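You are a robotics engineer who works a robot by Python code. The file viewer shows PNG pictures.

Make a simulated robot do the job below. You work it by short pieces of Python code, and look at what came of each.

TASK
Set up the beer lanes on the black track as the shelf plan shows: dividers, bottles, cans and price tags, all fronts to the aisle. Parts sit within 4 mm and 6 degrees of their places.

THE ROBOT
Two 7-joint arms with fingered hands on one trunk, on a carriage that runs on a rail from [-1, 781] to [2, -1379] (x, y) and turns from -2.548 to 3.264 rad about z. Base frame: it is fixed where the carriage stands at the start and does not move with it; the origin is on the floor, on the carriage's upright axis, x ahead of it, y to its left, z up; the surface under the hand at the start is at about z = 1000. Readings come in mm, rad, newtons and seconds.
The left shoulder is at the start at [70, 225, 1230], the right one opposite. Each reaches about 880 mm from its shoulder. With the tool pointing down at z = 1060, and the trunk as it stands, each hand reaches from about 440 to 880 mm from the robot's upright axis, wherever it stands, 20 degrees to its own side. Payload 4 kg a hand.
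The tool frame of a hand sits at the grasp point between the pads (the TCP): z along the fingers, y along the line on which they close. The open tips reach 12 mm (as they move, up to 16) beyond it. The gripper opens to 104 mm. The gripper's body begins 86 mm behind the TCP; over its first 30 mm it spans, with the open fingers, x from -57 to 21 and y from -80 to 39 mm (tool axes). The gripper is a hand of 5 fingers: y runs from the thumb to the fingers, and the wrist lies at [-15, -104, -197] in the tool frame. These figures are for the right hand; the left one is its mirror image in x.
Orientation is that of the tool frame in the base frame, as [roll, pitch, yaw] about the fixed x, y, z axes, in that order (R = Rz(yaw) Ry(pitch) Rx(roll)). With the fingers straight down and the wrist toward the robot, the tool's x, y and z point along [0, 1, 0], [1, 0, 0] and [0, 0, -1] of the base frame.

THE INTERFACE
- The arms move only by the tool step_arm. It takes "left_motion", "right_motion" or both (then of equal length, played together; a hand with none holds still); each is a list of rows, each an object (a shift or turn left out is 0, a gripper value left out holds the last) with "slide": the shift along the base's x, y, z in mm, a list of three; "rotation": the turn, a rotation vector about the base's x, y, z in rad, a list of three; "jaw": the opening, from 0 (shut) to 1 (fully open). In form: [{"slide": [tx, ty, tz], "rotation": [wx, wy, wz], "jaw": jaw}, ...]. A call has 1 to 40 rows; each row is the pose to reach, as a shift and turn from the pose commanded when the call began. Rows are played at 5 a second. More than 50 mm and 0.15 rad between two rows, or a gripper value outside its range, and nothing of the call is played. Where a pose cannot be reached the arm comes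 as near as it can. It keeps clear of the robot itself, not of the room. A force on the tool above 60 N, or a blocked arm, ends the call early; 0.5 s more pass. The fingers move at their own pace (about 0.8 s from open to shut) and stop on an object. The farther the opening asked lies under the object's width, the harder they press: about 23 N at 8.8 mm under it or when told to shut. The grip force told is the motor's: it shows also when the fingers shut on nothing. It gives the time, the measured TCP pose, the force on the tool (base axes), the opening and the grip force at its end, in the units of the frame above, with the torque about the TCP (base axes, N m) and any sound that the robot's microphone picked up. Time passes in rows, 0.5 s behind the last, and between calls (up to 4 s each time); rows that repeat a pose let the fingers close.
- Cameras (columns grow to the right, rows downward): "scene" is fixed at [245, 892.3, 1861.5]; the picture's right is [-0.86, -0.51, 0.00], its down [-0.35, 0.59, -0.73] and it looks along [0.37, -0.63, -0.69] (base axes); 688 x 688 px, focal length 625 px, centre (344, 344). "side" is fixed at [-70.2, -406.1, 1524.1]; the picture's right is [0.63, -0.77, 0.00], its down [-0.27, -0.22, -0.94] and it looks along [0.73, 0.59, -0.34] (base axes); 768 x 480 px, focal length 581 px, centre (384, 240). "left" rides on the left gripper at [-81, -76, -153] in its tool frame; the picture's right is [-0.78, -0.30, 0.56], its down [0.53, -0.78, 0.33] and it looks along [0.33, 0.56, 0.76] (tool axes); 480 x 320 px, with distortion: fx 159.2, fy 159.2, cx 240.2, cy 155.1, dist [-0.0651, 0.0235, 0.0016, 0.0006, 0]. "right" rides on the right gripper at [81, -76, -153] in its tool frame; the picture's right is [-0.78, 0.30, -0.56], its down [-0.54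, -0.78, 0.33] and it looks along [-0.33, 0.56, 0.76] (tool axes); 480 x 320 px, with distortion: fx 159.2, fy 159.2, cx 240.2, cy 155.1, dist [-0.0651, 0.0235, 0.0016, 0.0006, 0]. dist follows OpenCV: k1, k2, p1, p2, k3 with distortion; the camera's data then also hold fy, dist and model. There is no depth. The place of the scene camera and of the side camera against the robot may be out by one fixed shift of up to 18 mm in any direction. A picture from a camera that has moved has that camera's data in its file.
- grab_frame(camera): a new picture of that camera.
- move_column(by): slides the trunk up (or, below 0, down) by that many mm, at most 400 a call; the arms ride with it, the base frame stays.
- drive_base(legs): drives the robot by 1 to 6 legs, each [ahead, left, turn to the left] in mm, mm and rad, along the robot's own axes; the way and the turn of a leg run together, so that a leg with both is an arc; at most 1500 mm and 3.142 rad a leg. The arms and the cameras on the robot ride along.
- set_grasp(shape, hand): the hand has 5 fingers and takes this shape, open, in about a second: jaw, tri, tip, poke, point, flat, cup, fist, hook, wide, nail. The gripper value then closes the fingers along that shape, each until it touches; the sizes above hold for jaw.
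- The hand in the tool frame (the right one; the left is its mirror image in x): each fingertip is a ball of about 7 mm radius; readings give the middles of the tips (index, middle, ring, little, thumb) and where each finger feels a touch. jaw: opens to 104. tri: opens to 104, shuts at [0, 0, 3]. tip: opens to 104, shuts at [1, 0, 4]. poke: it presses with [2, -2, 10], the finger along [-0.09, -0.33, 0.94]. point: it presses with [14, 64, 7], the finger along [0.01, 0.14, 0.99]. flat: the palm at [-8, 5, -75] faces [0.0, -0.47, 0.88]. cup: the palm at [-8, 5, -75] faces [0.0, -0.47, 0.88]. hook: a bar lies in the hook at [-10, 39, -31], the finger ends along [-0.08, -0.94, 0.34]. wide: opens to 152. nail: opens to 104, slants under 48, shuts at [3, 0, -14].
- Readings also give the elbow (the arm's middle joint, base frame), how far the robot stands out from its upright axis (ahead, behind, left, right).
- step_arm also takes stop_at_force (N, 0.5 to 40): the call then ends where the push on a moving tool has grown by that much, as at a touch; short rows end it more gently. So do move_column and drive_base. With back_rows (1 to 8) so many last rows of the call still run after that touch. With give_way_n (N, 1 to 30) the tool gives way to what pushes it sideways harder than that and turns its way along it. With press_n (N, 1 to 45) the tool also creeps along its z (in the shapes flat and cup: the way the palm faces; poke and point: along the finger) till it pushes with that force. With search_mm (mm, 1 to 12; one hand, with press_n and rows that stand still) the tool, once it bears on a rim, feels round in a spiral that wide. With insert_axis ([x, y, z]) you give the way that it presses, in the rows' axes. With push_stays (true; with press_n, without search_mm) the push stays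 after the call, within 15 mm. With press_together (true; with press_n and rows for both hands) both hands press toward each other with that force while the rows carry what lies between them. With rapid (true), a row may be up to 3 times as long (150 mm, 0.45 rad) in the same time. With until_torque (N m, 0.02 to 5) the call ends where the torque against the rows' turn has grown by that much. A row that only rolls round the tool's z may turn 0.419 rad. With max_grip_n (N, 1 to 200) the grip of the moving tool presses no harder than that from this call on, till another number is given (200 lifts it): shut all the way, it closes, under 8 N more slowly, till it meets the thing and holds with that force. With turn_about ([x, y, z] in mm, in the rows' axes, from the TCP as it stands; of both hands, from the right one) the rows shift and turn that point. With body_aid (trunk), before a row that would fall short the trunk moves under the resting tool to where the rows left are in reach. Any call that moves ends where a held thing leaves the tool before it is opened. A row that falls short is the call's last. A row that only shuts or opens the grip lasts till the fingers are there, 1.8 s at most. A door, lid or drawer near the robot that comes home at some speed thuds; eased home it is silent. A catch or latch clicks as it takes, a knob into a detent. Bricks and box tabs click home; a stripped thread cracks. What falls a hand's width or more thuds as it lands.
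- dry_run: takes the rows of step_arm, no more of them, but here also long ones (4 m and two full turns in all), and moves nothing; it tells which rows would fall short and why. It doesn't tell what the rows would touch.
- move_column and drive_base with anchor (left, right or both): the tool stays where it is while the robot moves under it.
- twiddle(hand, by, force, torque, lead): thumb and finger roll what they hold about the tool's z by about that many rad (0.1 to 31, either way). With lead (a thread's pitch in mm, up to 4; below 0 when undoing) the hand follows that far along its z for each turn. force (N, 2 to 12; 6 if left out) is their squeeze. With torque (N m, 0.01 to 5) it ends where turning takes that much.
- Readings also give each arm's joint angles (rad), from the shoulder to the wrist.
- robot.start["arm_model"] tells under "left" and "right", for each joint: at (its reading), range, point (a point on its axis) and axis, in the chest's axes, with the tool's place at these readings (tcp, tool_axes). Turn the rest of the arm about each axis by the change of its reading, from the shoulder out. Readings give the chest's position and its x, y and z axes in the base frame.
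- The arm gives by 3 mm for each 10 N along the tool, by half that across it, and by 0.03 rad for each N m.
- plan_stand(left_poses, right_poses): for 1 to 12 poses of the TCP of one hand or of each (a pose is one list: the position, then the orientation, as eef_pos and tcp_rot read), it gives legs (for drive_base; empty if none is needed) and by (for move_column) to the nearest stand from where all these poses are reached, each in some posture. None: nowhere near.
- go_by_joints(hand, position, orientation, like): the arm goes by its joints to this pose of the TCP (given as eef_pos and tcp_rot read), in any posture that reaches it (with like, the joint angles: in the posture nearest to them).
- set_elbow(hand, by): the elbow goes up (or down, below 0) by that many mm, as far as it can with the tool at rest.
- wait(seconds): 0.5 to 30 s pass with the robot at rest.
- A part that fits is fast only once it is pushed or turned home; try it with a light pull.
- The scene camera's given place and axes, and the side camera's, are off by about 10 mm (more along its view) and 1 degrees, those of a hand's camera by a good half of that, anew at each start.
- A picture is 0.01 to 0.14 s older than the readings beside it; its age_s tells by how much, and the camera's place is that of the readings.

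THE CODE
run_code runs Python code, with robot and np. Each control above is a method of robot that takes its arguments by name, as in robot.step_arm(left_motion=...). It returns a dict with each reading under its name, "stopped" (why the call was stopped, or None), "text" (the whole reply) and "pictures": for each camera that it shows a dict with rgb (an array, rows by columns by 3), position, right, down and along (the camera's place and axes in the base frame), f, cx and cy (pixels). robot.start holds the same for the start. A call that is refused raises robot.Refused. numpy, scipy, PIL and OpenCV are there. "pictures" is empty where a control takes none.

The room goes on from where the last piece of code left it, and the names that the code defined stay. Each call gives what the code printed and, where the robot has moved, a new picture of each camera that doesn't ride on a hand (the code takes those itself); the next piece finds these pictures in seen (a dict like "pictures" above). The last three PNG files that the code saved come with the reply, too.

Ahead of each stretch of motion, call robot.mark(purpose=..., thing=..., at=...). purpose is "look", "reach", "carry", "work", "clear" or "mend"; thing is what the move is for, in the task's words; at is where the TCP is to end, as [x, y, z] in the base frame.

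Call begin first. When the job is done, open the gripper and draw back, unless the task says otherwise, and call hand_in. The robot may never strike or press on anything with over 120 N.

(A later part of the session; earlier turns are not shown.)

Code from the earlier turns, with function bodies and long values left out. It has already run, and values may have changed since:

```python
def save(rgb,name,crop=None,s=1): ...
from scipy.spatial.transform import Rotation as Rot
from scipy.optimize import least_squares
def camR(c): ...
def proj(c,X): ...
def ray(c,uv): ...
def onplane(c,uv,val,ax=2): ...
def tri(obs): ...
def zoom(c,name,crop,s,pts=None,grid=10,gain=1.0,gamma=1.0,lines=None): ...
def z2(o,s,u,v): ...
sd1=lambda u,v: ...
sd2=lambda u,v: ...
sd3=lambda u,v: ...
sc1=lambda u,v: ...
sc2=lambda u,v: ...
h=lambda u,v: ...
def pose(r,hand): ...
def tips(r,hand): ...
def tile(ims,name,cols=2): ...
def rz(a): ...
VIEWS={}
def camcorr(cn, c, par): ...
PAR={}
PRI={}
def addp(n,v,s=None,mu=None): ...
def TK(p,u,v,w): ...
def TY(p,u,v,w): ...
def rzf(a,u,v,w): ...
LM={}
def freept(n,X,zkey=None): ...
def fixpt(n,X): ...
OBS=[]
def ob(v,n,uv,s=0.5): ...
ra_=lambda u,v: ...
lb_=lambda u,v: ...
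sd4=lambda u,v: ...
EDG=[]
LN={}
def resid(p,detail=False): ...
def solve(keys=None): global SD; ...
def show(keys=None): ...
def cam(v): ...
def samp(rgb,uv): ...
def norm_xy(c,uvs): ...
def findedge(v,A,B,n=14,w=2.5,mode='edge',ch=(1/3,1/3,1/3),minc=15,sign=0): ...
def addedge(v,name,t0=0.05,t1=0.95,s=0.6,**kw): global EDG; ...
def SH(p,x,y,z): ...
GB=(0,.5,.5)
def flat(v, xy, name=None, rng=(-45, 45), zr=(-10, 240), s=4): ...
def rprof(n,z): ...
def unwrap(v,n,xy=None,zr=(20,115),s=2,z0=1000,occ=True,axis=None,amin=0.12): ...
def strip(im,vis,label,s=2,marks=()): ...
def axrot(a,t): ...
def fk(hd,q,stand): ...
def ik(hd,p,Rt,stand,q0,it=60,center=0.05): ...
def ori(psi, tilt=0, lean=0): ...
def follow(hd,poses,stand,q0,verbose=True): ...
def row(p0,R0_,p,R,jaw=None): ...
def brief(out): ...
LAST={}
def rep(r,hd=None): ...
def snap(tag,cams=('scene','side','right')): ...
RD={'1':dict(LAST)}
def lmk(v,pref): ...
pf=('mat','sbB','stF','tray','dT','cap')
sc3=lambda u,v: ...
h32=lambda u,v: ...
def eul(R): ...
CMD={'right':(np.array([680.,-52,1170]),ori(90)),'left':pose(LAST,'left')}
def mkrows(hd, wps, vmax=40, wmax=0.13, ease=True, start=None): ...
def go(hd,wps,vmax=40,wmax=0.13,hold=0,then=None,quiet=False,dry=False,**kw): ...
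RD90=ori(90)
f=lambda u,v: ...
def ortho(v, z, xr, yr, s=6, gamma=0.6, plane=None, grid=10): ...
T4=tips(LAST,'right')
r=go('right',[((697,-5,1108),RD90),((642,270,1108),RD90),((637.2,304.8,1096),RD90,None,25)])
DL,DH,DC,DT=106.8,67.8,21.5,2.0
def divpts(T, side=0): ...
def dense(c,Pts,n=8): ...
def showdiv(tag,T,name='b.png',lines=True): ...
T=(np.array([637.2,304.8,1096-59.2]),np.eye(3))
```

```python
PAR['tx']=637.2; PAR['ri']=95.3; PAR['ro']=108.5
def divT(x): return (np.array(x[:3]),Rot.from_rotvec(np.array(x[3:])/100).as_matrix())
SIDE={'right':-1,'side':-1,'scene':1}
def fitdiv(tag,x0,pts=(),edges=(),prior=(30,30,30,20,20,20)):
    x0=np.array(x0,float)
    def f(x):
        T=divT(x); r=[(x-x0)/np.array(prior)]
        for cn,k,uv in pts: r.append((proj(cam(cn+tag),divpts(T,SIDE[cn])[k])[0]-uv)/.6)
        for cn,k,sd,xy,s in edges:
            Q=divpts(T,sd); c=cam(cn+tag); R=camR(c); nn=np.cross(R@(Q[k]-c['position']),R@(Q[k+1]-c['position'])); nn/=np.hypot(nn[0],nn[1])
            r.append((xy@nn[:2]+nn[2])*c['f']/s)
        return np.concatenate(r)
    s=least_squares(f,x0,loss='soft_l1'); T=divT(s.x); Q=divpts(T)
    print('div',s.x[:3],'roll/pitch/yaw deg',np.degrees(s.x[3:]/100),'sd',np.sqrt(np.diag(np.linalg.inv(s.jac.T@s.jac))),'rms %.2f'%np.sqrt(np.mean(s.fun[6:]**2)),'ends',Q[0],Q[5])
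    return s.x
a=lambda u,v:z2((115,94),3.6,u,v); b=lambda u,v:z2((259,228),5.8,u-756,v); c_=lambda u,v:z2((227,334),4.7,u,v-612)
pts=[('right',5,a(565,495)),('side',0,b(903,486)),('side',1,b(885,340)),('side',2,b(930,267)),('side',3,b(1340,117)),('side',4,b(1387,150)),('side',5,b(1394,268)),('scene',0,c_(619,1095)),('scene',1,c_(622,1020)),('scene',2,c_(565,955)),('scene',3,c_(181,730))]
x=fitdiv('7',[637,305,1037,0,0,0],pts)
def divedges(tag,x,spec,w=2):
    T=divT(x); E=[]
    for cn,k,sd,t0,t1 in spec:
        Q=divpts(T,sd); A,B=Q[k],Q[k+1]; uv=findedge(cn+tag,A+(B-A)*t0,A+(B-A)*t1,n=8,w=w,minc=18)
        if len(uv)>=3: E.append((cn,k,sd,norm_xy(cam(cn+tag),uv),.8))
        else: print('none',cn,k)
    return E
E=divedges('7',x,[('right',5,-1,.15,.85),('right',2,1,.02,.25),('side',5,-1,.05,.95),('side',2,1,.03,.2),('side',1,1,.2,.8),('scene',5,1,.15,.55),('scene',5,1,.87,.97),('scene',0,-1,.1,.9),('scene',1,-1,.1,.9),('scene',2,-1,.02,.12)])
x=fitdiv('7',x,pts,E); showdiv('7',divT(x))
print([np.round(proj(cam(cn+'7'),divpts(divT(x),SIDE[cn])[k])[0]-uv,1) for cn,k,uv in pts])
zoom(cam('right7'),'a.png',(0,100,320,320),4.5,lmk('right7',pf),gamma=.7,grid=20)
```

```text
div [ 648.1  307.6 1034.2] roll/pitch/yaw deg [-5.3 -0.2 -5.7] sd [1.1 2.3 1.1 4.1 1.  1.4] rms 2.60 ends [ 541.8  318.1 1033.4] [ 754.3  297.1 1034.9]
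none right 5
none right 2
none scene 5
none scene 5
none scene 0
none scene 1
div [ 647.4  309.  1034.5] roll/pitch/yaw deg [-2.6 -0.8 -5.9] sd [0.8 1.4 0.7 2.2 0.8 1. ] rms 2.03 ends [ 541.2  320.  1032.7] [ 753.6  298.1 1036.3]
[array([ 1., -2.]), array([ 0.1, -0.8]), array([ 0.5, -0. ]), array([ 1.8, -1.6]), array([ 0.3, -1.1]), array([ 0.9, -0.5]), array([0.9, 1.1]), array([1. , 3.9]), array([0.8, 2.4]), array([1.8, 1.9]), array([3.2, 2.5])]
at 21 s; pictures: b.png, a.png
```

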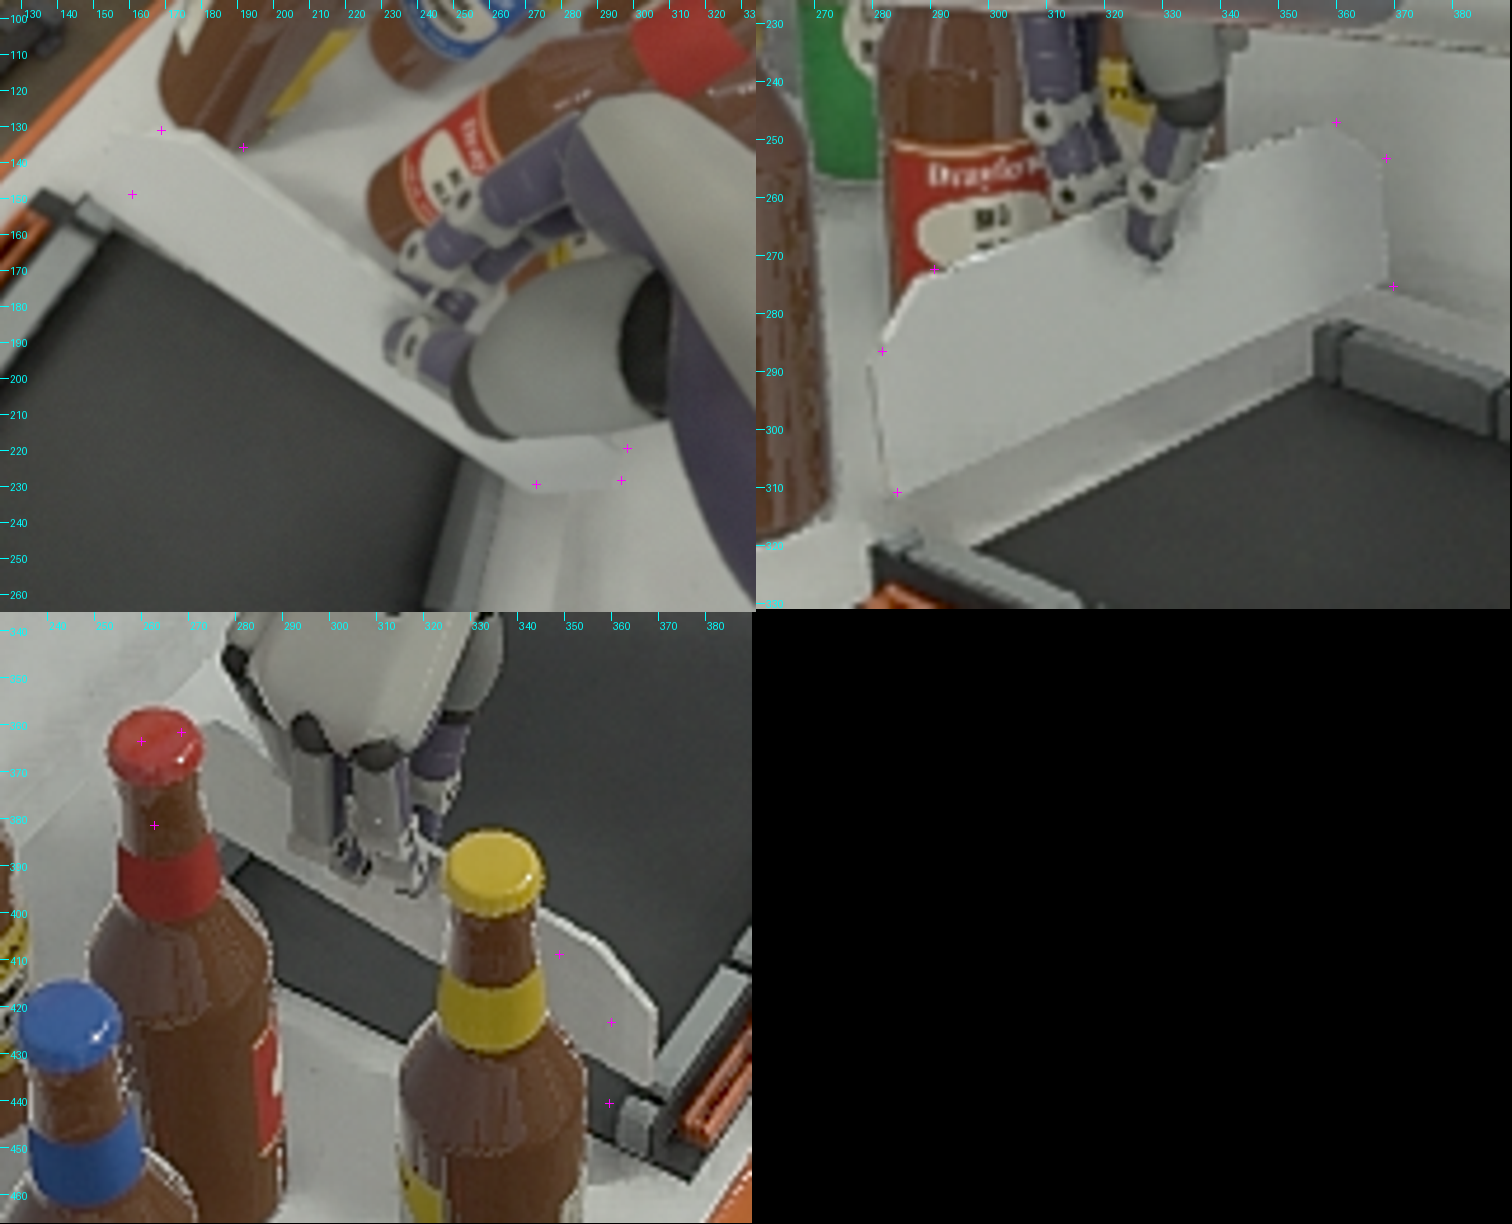

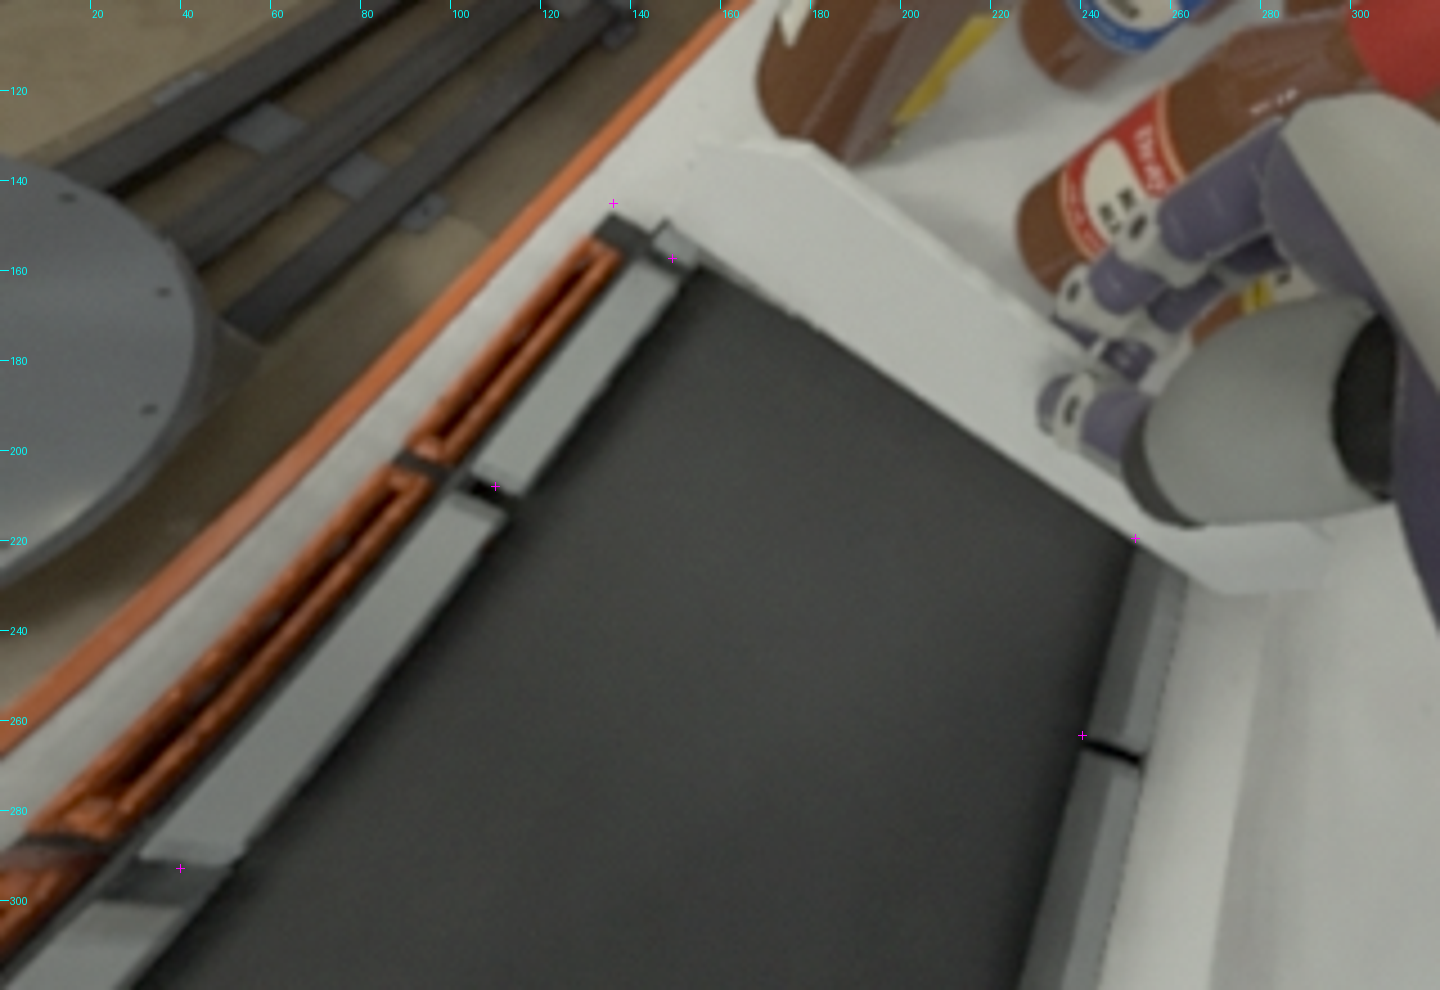

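```python
def camv(v,p):
    c=camcorr(*VIEWS[v],p)
    if v+'_dx' in p: c['position']=c['position']+np.array([p[v+'_dx'],p[v+'_dy'],p[v+'_dz']])
    if v+'_rx' in p:
        Q=Rot.from_rotvec(np.array([p[v+'_rx'],p[v+'_ry'],p[v+'_rz']])/1000).as_matrix()
        for k in('right','down','along'): c[k]=Q@c[k]
    return c
def cam(v): return camv(v,PAR)
def resid(p,detail=False,only=None):
    used={o[0] for o in OBS}|{e[0] for e in EDG}
    if only: used&=set(only)
    cams={v:camv(v,p) for v in used}
    cache={}; r=[]; det=[]; byv={}
    for o in OBS:
        if o[0] in used: byv.setdefault(o[0],[]).append(o)
    for v,os_ in byv.items():
        for o in os_:
            if o[1] not in cache: cache[o[1]]=LM[o[1]](p)
        e=proj(cams[v],np.array([cache[o[1]] for o in os_]))-np.array([o[2] for o in os_])
        r.append((e/np.array([o[3] for o in os_])[:,None]).ravel())
        if detail: det+=[(v,o[1],ee) for o,ee in zip(os_,e)]
    for v,n,xy,s in EDG:
        if v not in used: continue
        A,B=LN[n](p); c=cams[v]; R=camR(c)
        nn=np.cross(R@(A-c['position']),R@(B-c['position'])); nn/=np.hypot(nn[0],nn[1])
        e=(xy@nn[:2]+nn[2])*c['f']; r.append(e/s)
        if detail: det.append((v,n,e))
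    if detail: return det
    r.append(np.array([(p[k]-m)/s for k,(m,s) in PRI.items()]))
    return np.concatenate(r)
def jitter(v):
    for a in 'xyz': addp(v+'_d'+a,0,0.9,0); addp(v+'_r'+a,0,1.5,0)
for v in VIEWS:
    if v[:4] in('left','righ'): jitter(v)
def snap(tag,cams=('scene','side','right')):
    for c in cams:
        VIEWS[c+tag]=(c,robot.grab_frame(camera=c)['pictures'][c])
        if c in('left','right'): jitter(c+tag)
    RD[tag]=dict(LAST)
def solve(keys=None,only=None,quiet=False):
    global SD
    used={o[0] for o in OBS}|{e[0] for e in EDG}
    keys=keys or [k for k in PAR if not(k.split('_')[0] in VIEWS and k.split('_')[0] not in used)]
    def f(x):
        p=dict(PAR);p.update(zip(keys,x));return resid(p,only=only)
    s=least_squares(f,[PAR[k] for k in keys],loss='soft_l1',f_scale=1.5,x_scale='jac',max_nfev=25)
    PAR.update(zip(keys,s.x)); SD.update(zip(keys,np.sqrt(np.diag(np.linalg.pinv(s.jac.T@s.jac)))))
    if not quiet: print('cost %.1f'%s.cost,'n',len(s.fun))
def vkeys(v): return [v+'_'+a+b for a in 'dr' for b in 'xyz']
addp('pku',-118,10);addp('pkh',11,5)
LN['rFi']=lambda p:(TK(p,-p['ri'],-140,p['hr']),TK(p,-p['ri'],140,p['hr']))
LN['rFo']=lambda p:(TK(p,-p['ro'],-140,p['hr']),TK(p,-p['ro'],140,p['hr']))
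LN['rBo']=lambda p:(TK(p,p['ro'],-140,p['hr']),TK(p,p['ro'],140,p['hr']))
LN['rBi']=lambda p:(TK(p,p['ri'],-140,p['hr']),TK(p,p['ri'],140,p['hr']))
PAR['tx']=637.2; PAR['ri']=95.3; PAR['ro']=108.5; PAR['uf']=510.7-637.2
addedge('scene1','rFi',0.03,.97,n=20,w=1.5,s=.8);addedge('scene1','rFo',0.03,.97,n=20,w=1.5,s=.8);addedge('scene1','rBi',0.03,.7,n=20,w=1,s=.8,minc=10);addedge('right0','rFi',0.03,.3,n=10,w=1.5,s=.8);addedge('right0','rFo',0.03,.3,n=10,w=1.5,s=.8)
h45=lambda u,v:z2((0,100),4.5,u,v)
ob('right7','matFL',h45(612,211),.7);ob('right7','sbB1',h45(1083,743),.7);ob('right7','stF2',h45(168,882),1.5);ob('right7','stF1',h45(487,491),1.2)
addedge('right7','front',0.34,0.62,n=20,ch=GB,w=3);addedge('right7','footB',.45,.85,s=1,w=2.5);addedge('right7','matF',0.5,.99,w=3)
addedge('right3','front',0.1,0.55,n=20,ch=GB,w=2);addedge('right3','matL',.1,.9);addedge('right3','matR',0,.8)
for i in range(1,4): addedge('right3','dT%d'%i,0.05,.55,mode='ridge',s=.8,w=2.5)
solve();show([k for k in PAR if k in SD and not k.startswith('cap') and not k.startswith('left') and k[:6] not in('right0','right1','right2','right4','right5','right6')])
for v,n,e in resid(PAR,True,only=['right7','right3']): print(v,n,'%.2f %.2f'%(e.mean(),e.std()),end=' | ')
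c_=lambda u,v:z2((237,334),4.7,u,v-612)
pts=[('right',5,a(565,495)),('side',0,b(903,486)),('side',1,b(885,340)),('side',2,b(930,267)),('side',3,b(1340,117)),('side',4,b(1387,150)),('side',5,b(1394,268)),('scene',0,c_(619,1095)),('scene',1,c_(622,1020)),('scene',2,c_(565,955)),('scene',3,c_(181,730))] if callable(a) else pts
x=fitdiv('7',[637,305,1037,0,0,0],pts)
E=divedges('7',x,[('right',5,-1,.15,.85),('right',2,1,.02,.25),('side',5,-1,.05,.95),('side',2,1,.03,.2),('side',1,1,.2,.8),('scene',5,1,.15,.55),('scene',5,1,.87,.97),('scene',0,-1,.1,.9),('scene',1,-1,.1,.9),('scene',2,-1,.02,.12)])
x=fitdiv('7',x,pts,E); showdiv('7',divT(x))
tile([ortho('right7',PAR['z0']+PAR['hr'],(505,550),(145,265),s=10),ortho('right7',PAR['z0']+PAR['hr'],(720,765),(145,265),s=10)],'a.png',1)
```

```text
cost 119.5 n 1316
scene_t0=2.2(1.5), scene_w0=7.5(1.1), scene_t1=-2.5(1.3), scene_w1=-7.3(1.4), scene_t2=8.8(1.4), scene_w2=8.2(1.2), side_t0=0.7(1.4), side_w0=2.3(1.3), side_t1=13.0(1.2), side_w1=-3.9(1.6), side_t2=-4.8(1.0), side_w2=-4.8(1.0), right_t0=-1.1(0.8), right_w0=-3.6(1.5), right_t1=1.8(0.8), right_w1=0.0(1.8), right_t2=4.7(0.7), right_w2=10.1(1.5), tx=636.8(0.6), ty=163.9(0.6), ta=-1.5(1.7), z0=1002.7(0.7), uf=-126.6(0.4), hw=152.7(0.3), pitch=70.3(0.2), ri=96.1(0.2), ro=108.3(0.4), hr=20.2(0.5), rx=657.8(0.9), ry=-116.0(0.5), ra=-0.9(1.8), rl=147.8(0.6), rw=82.4(0.2), zr=1001.2(0.8), dx=39.7(0.7), dtl=84.5(0.4), dl=106.6(0.7), dh=67.7(0.4), dp=31.9(0.1), dy=-0.0(0.2), dsh=47.7(0.6), zc=1226.2(0.7), ex=498.1(0.5), ez=999.6(0.8), ea=-0.5(1.4), ez2=965.0(20.0), ex2=495.0(20.0), sgx=848.5(0.9), sgy=163.7(0.8), sgw=209.9(0.6), sgz0=1244.0(0.9), sgz1=1545.2(0.5), right3_dx=-0.4(0.7), right3_dy=-1.3(0.7), right3_dz=0.4(0.7), right7_dx=0.4(0.7), right7_dy=1.1(0.8), right7_dz=-0.6(0.7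), right3_rx=-0.1(1.2), right3_ry=0.6(1.4), right3_rz=-1.0(1.4), right7_rx=0.6(1.5), right7_ry=0.0(1.4), right7_rz=-0.3(1.3), pku=-118.0(10.0), pkh=11.0(5.0)
right7 matFL -0.10 0.31 | right7 sbB1 -0.01 0.30 | right7 stF2 0.15 0.10 | right7 stF1 0.66 0.17 | right7 front -0.04 0.11 | right7 footB 0.19 0.05 | right7 matF 0.06 0.53 | right3 front 0.02 0.37 | right3 matL -0.10 0.05 | right3 matR 0.29 0.06 | right3 dT1 -0.22 0.28 | right3 dT2 -0.18 0.11 | right3 dT3 0.30 0.07 | div [ 637.3  301.1 1039.9] roll/pitch/yaw deg [-3.1 -1.3 -4.9] sd [0.7 0.9 0.9 2.  0.8 0.6] rms 1.31 ends [ 530.9  310.1 1037.2] [ 743.7  292.  1042.5]
div [ 638.   300.9 1039.5] roll/pitch/yaw deg [-4.2 -2.  -5.1] sd [0.4 0.3 0.3 0.7 0.4 0.4] rms 0.94 ends [ 531.7  310.3 1035.5] [ 744.3  291.4 1043.5]
at 21 s; pictures: b.png, a.png
```

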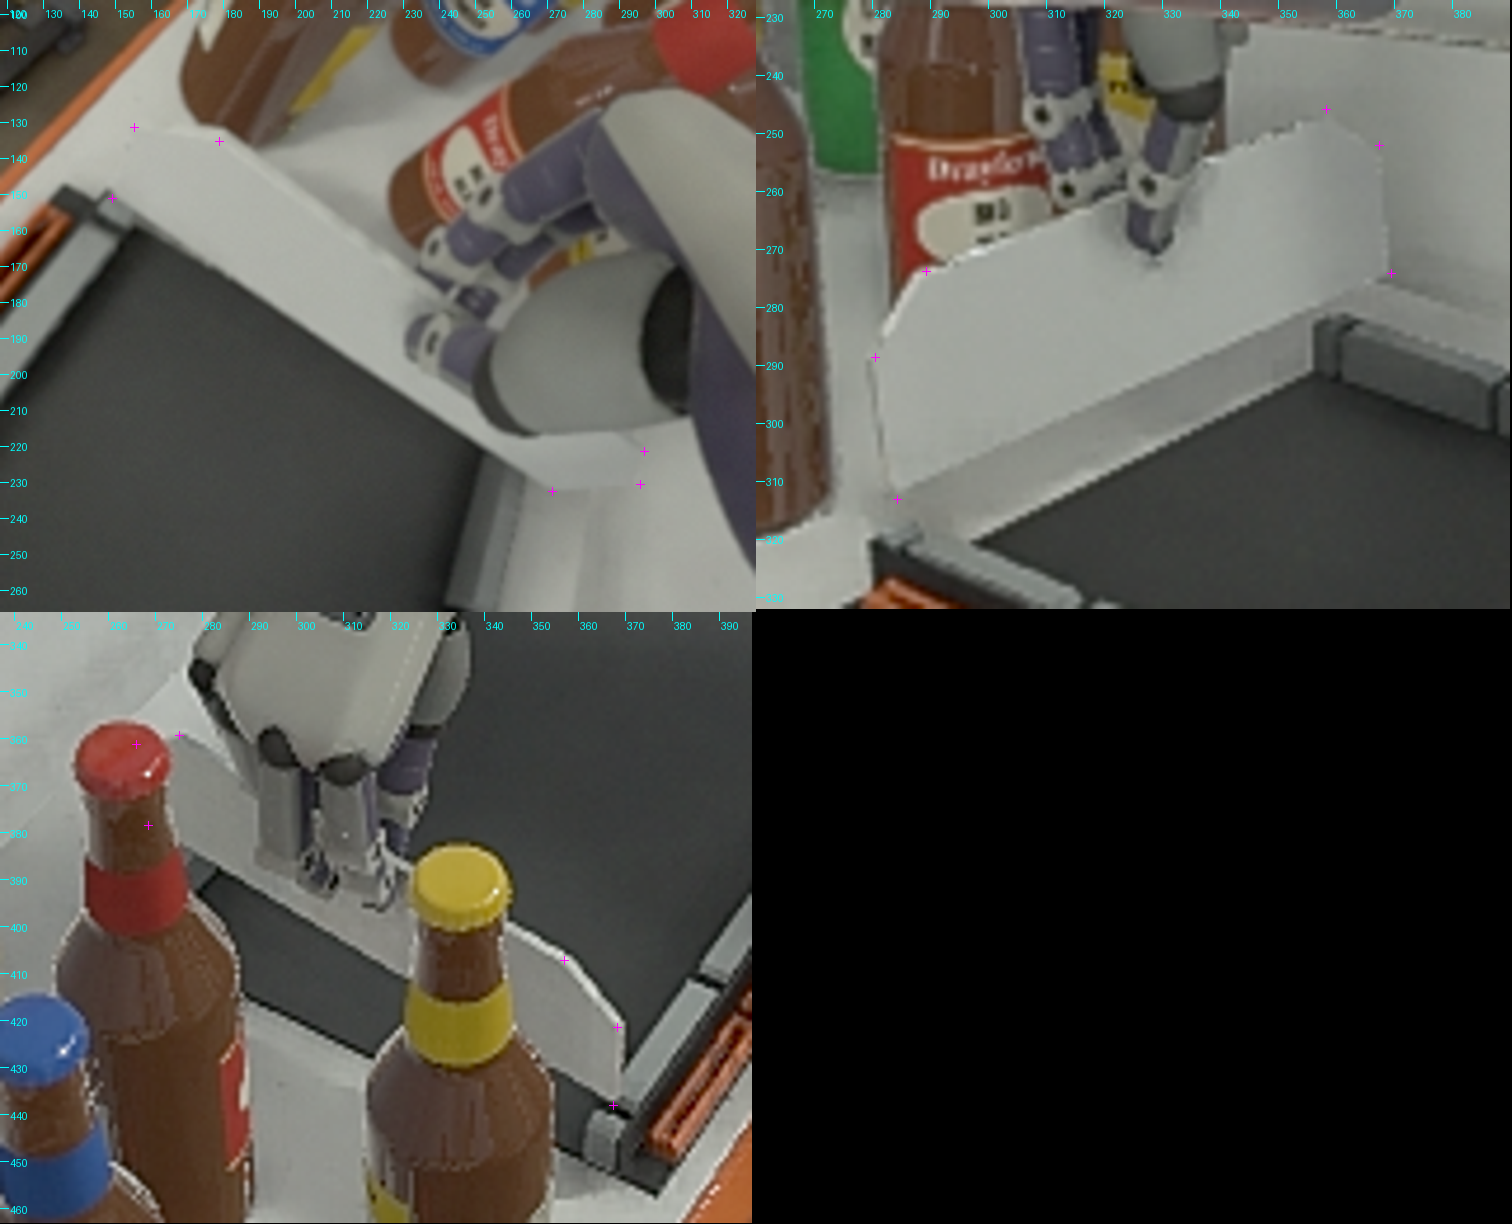

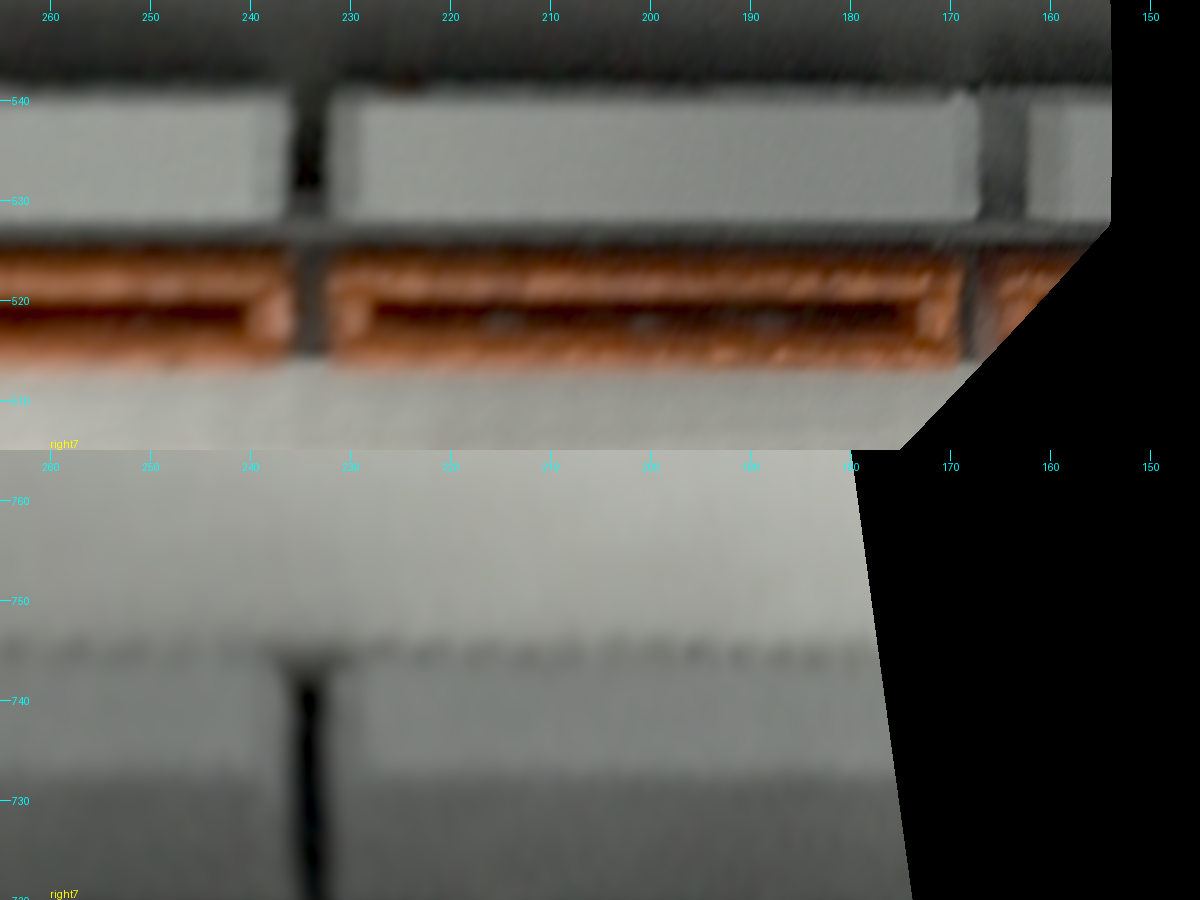

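```python
E=divedges('7',x,[('right',5,-1,.15,.55),('right',2,1,.02,.12),('side',5,-1,.05,.95),('side',2,1,.03,.2),('side',1,1,.2,.8),('scene',5,1,.15,.55),('scene',5,1,.87,.97),('scene',0,-1,.1,.9),('scene',1,-1,.1,.9),('scene',2,-1,.02,.12)])
x=fitdiv('7',x,pts,E)
def align(hd,T,Tt):
    # hand pose that brings a held thing from pose T to pose Tt
    p,R=CMD[hd]; dR=Tt[1]@T[1].T; return Tt[0]+dR@(p-T[0]),dR@R
def slotT(i,zb): return (TK(PAR,0,(2-i)*PAR['pitch'],zb),rz(PAR['ta']/1000))
Tt=slotT(0,26); pt,Rt=align('right',divT(x),Tt); print(Tt[0],pt)
r=go('right',[(pt,Rt)],vmax=10,wmax=0.05)
print(r['right_fingertips'])
snap('8'); x=np.r_[Tt[0],0,0,0]; showdiv('8',divT(x))
```

```text
div [ 638.   300.8 1039.6] roll/pitch/yaw deg [-4.4 -2.  -5.1] sd [0.4 0.3 0.3 0.8 0.4 0.4] rms 0.94 ends [ 531.7  310.1 1035.5] [ 744.4  291.5 1043.6]
[ 637.   304.6 1028.7] [ 638.   304.2 1085.3]
t=22.7 stopped=None
 right p=[ 637.6  304.3 1084.9] yaw/rx/ry=[95.2  4.2  2.2] F=[0.0, -0.5, -0.6] T=[0.0, 0.04, -0.01] w=0.2 g=23.5 q=[ 1.12  0.43 -1.2   1.04 -1.44  1.01  2.25]
 right_touch: [[11.0, 2.4, 3.7], [-10.4, 1.8, 3.1], None, None, [0.8, -1.0, 2.2]]
 right joints allow a turn about the tool's z of: [0.349, -0.698]
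[[9.6, 6.7, 4.2], [-10.5, 7.0, 3.8], [-24.7, -4.2, -66.3], [-36.6, -5.0, -70.5], [2.1, -6.2, 3.5]]
at 23 s; pictures: scene, side, b.png
```

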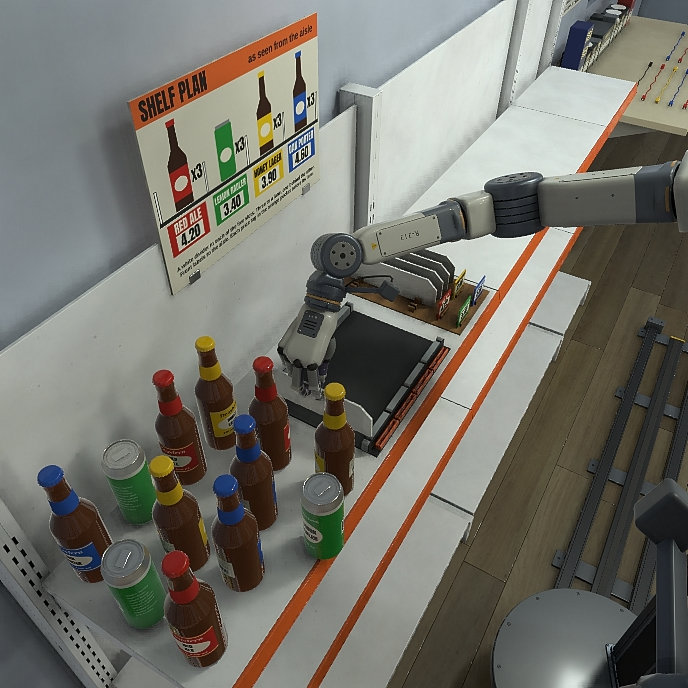

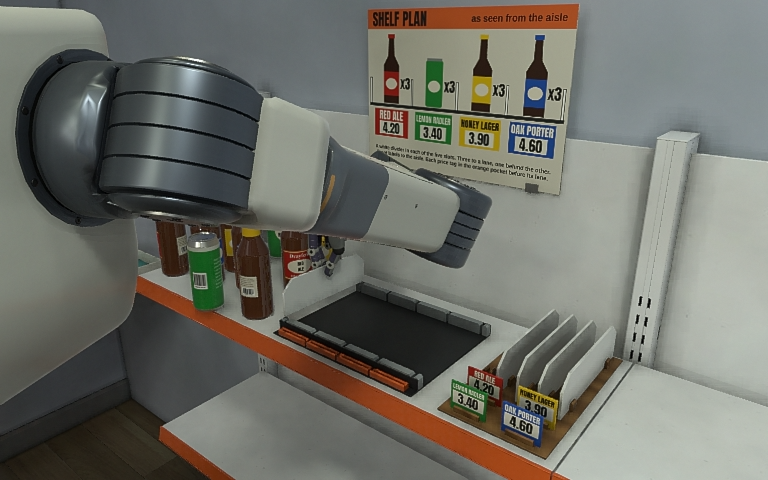

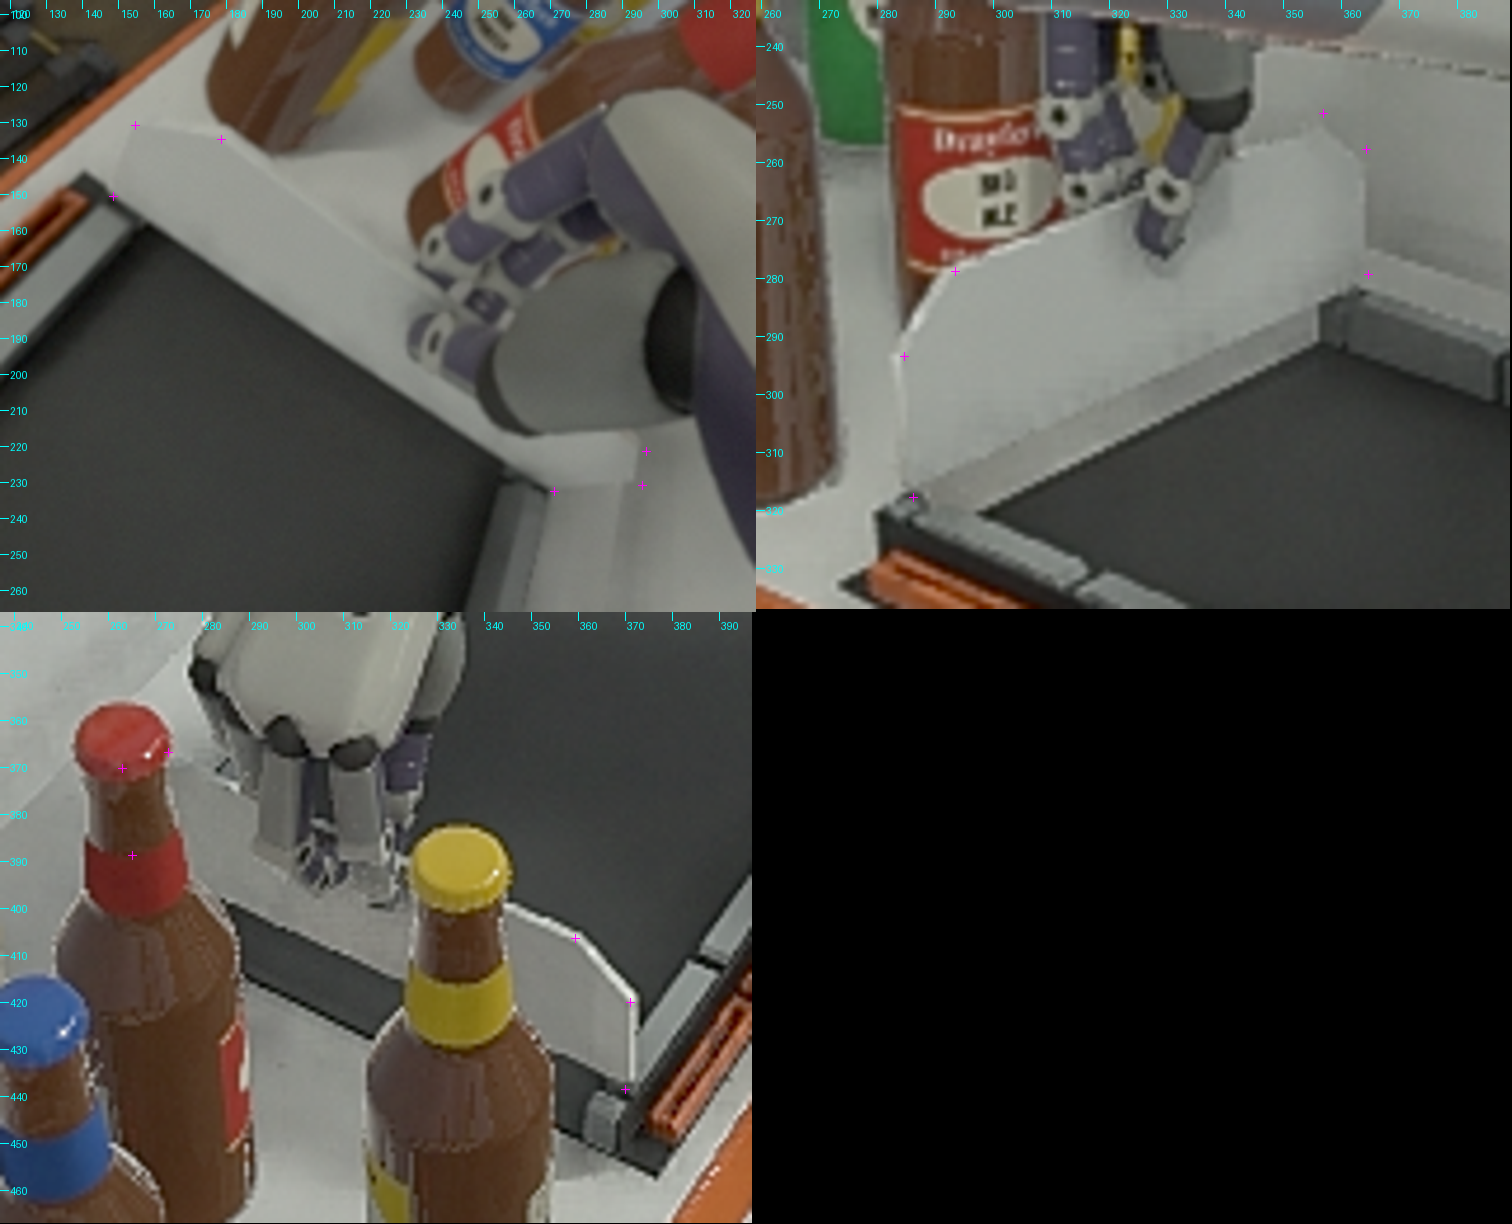

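```python
def regview(v,lines,quiet=False):
    for it in range(2):
        for n,t0,t1,kw in lines: addedge(v,n,t0,t1,**kw)
        solve(vkeys(v),only=[v],quiet=True)
    if not quiet: print(v,[round(PAR[k],1) for k in vkeys(v)],[(n,round(e.mean(),2),round(e.std(),2)) for _,n,e in resid(PAR,True,only=[v])])
regview('right8',[('front',.34,.62,dict(n=20,ch=GB,w=3)),('footB',.45,.85,dict(s=1,w=2.5)),('rFi',.5,.9,dict(s=1,w=2))])
def ends(tag,x,name='a.png',cams=('right','side','scene')):
    T=divT(x); ims=[]
    for cn in cams:
        c=cam(cn+tag); Ls=[dense(c,divpts(T,s)) for s in(-1,1)]
        for ks in([0,1,2],[3,4,5]):
            q=proj(c,divpts(T)[ks]); m=(q.min(0)+q.max(0))/2; cr=(int(m[0]-27),int(m[1]-27)); cr+=(cr[0]+54,cr[1]+54)
            ims.append(zoom(c,None,cr,9,np.r_[proj(c,divpts(T,1)),proj(c,divpts(T,-1))],gamma=.8,grid=5)); print(cn,cr[:2],end=' ')
    tile([ims[i] for i in range(0,len(ims),2)]+[ims[i] for i in range(1,len(ims),2)],name,len(cams))
E=divedges('8',x,[('right',5,-1,.15,.85),('side',5,-1,.1,.9),('side',2,1,.03,.2),('side',1,1,.2,.8),('scene',5,1,.17,.55),('scene',0,-1,.1,.6),('scene',1,-1,.1,.9),('scene',2,-1,.02,.12)])
x=fitdiv('8',x,[],E,prior=(3,3,3,3,3,3)); ends('8',x)
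```

```text
right8 [np.float64(0.5), np.float64(-0.0), np.float64(-0.6), np.float64(0.4), np.float64(1.1), np.float64(1.4)] [('front', np.float64(0.18), np.float64(0.43)), ('footB', np.float64(0.42), np.float64(0.11)), ('rFi', np.float64(-0.79), np.float64(0.18))]
div [ 636.8  304.6 1028.6] roll/pitch/yaw deg [-0.2  0.  -0.4] sd [0.6 0.4 0.4 1.3 0.7 0.7] rms 0.50 ends [ 530.   305.4 1028.7] [ 743.6  303.7 1028.6]
right (137, 111) right (257, 199) side (260, 270) side (333, 238) scene (338, 395) scene (241, 350)
at 23 s; pictures: a.png
```

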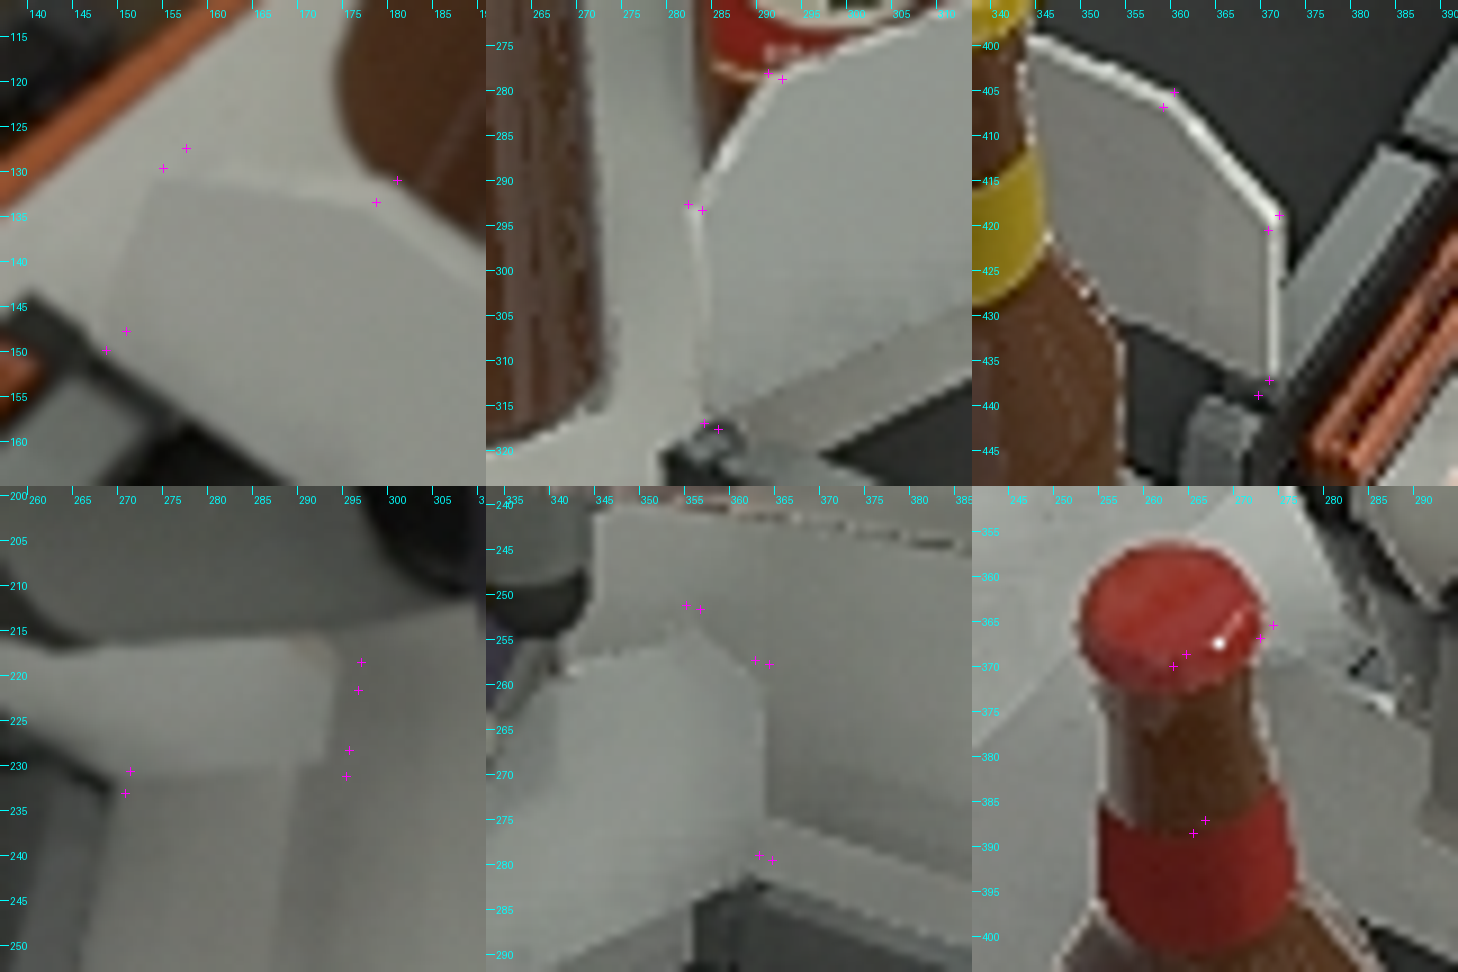

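```python
pts=[('right',4,(293,230)),('right',5,(269.5,231.7)),('right',1,(153.7,131)),('right',2,(179,134)),('right',0,(148,150)),
('side',3,(356.3,253.4)),('side',4,(363.7,260)),('side',2,(292.3,279)),('side',1,(284.3,293.3)),('side',0,(285.8,316.7)),('scene',0,(370.7,438)),('scene',1,(371,420.5)),('scene',2,(359.5,406.8))]
for DL_,dtl in [(106.8,84.5),(106,84)]:
    DL=DL_; PAR['dtl']=dtl
    x=fitdiv('8',x,pts,E,prior=(9,9,9,9,9,9))
    print([np.round(proj(cam(cn+'8'),divpts(divT(x),SIDE[cn])[k])[0]-uv,1).tolist() for cn,k,uv in pts])
```

```text
div [ 636.1  304.8 1027.7] roll/pitch/yaw deg [-0.6  0.8  0.1] sd [0.3 0.3 0.4 0.7 0.4 0.3] rms 0.78 ends [ 529.3  304.6 1029.1] [ 742.9  305.  1026.3]
[[1.2, 0.2], [0.3, 0.6], [1.2, -1.2], [-0.1, -0.3], [-0.0, -0.1], [0.0, -0.9], [0.1, -1.2], [0.7, -0.3], [-0.1, -0.1], [-0.0, 1.1], [-0.2, 0.7], [0.2, -0.2], [-0.3, 0.0]]
div [ 635.6  304.7 1027.9] roll/pitch/yaw deg [-0.5  0.6 -0. ] sd [0.3 0.3 0.3 0.7 0.4 0.3] rms 0.72 ends [ 529.6  304.7 1029. ] [ 741.6  304.6 1026.8]
[[0.8, 0.1], [-0.1, 0.5], [1.3, -1.1], [-0.3, -0.4], [0.2, -0.0], [-0.1, -0.9], [-0.1, -1.2], [0.6, -0.2], [-0.1, -0.1], [0.1, 1.1], [-0.4, 0.7], [0.0, -0.2], [-0.2, 0.0]]
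at 23 s; pictures: none, as the robot has not moved
```

```python
DL=106.2
pa,Ra=align('right',divT(x),slotT(0,22)); pb,Rb=align('right',divT(x),slotT(0,-2)); print(pa,pb)
r=go('right',[(pa,Ra,None,4),(pb,Rb,None,4)],wmax=0.02,stop_at_force=6)
print(r['right_fingertips'])
snap('9'); x=np.r_[slotT(0,0)[0],0,0,0]; ends('9',x)
```

```text
[ 638.8  303.6 1082.2] [ 638.8  303.6 1058.2]
t=24.6 stopped=stopped in row 7 (right hand): the force on the tool changed by as much as was asked; the commanded pose now lies on the row's line, as far along as the tool got
 right p=[ 638.8  303.4 1071.6] yaw/rx/ry=[95.   4.7  1.8] F=[0.4, 0.1, -0.1] T=[0.0, 0.08, -0.01] w=0.2 g=23.0 q=[ 1.1   0.43 -1.2   1.02 -1.44  0.99  2.21]
 right_touch: [[10.2, 2.8, 4.1], [-7.1, 2.2, 3.6], None, None, [1.5, -1.2, 2.8]]
 right joints allow a turn about the tool's z of: [0.349, -0.524]
 stopped in row 7 (right hand): the force on the tool changed by as much as was asked; the commanded pose now lies on the row's line, as far along as the tool got
[[9.6, 6.7, 4.2], [-7.9, 7.1, 3.4], [-24.7, -4.2, -66.3], [-36.6, -5.0, -70.5], [1.9, -5.9, 2.1]]
right (136, 116) right (250, 197) side (262, 284) side (333, 250) scene (338, 404) scene (243, 360)
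at 25 s; pictures: scene, side, a.png
```

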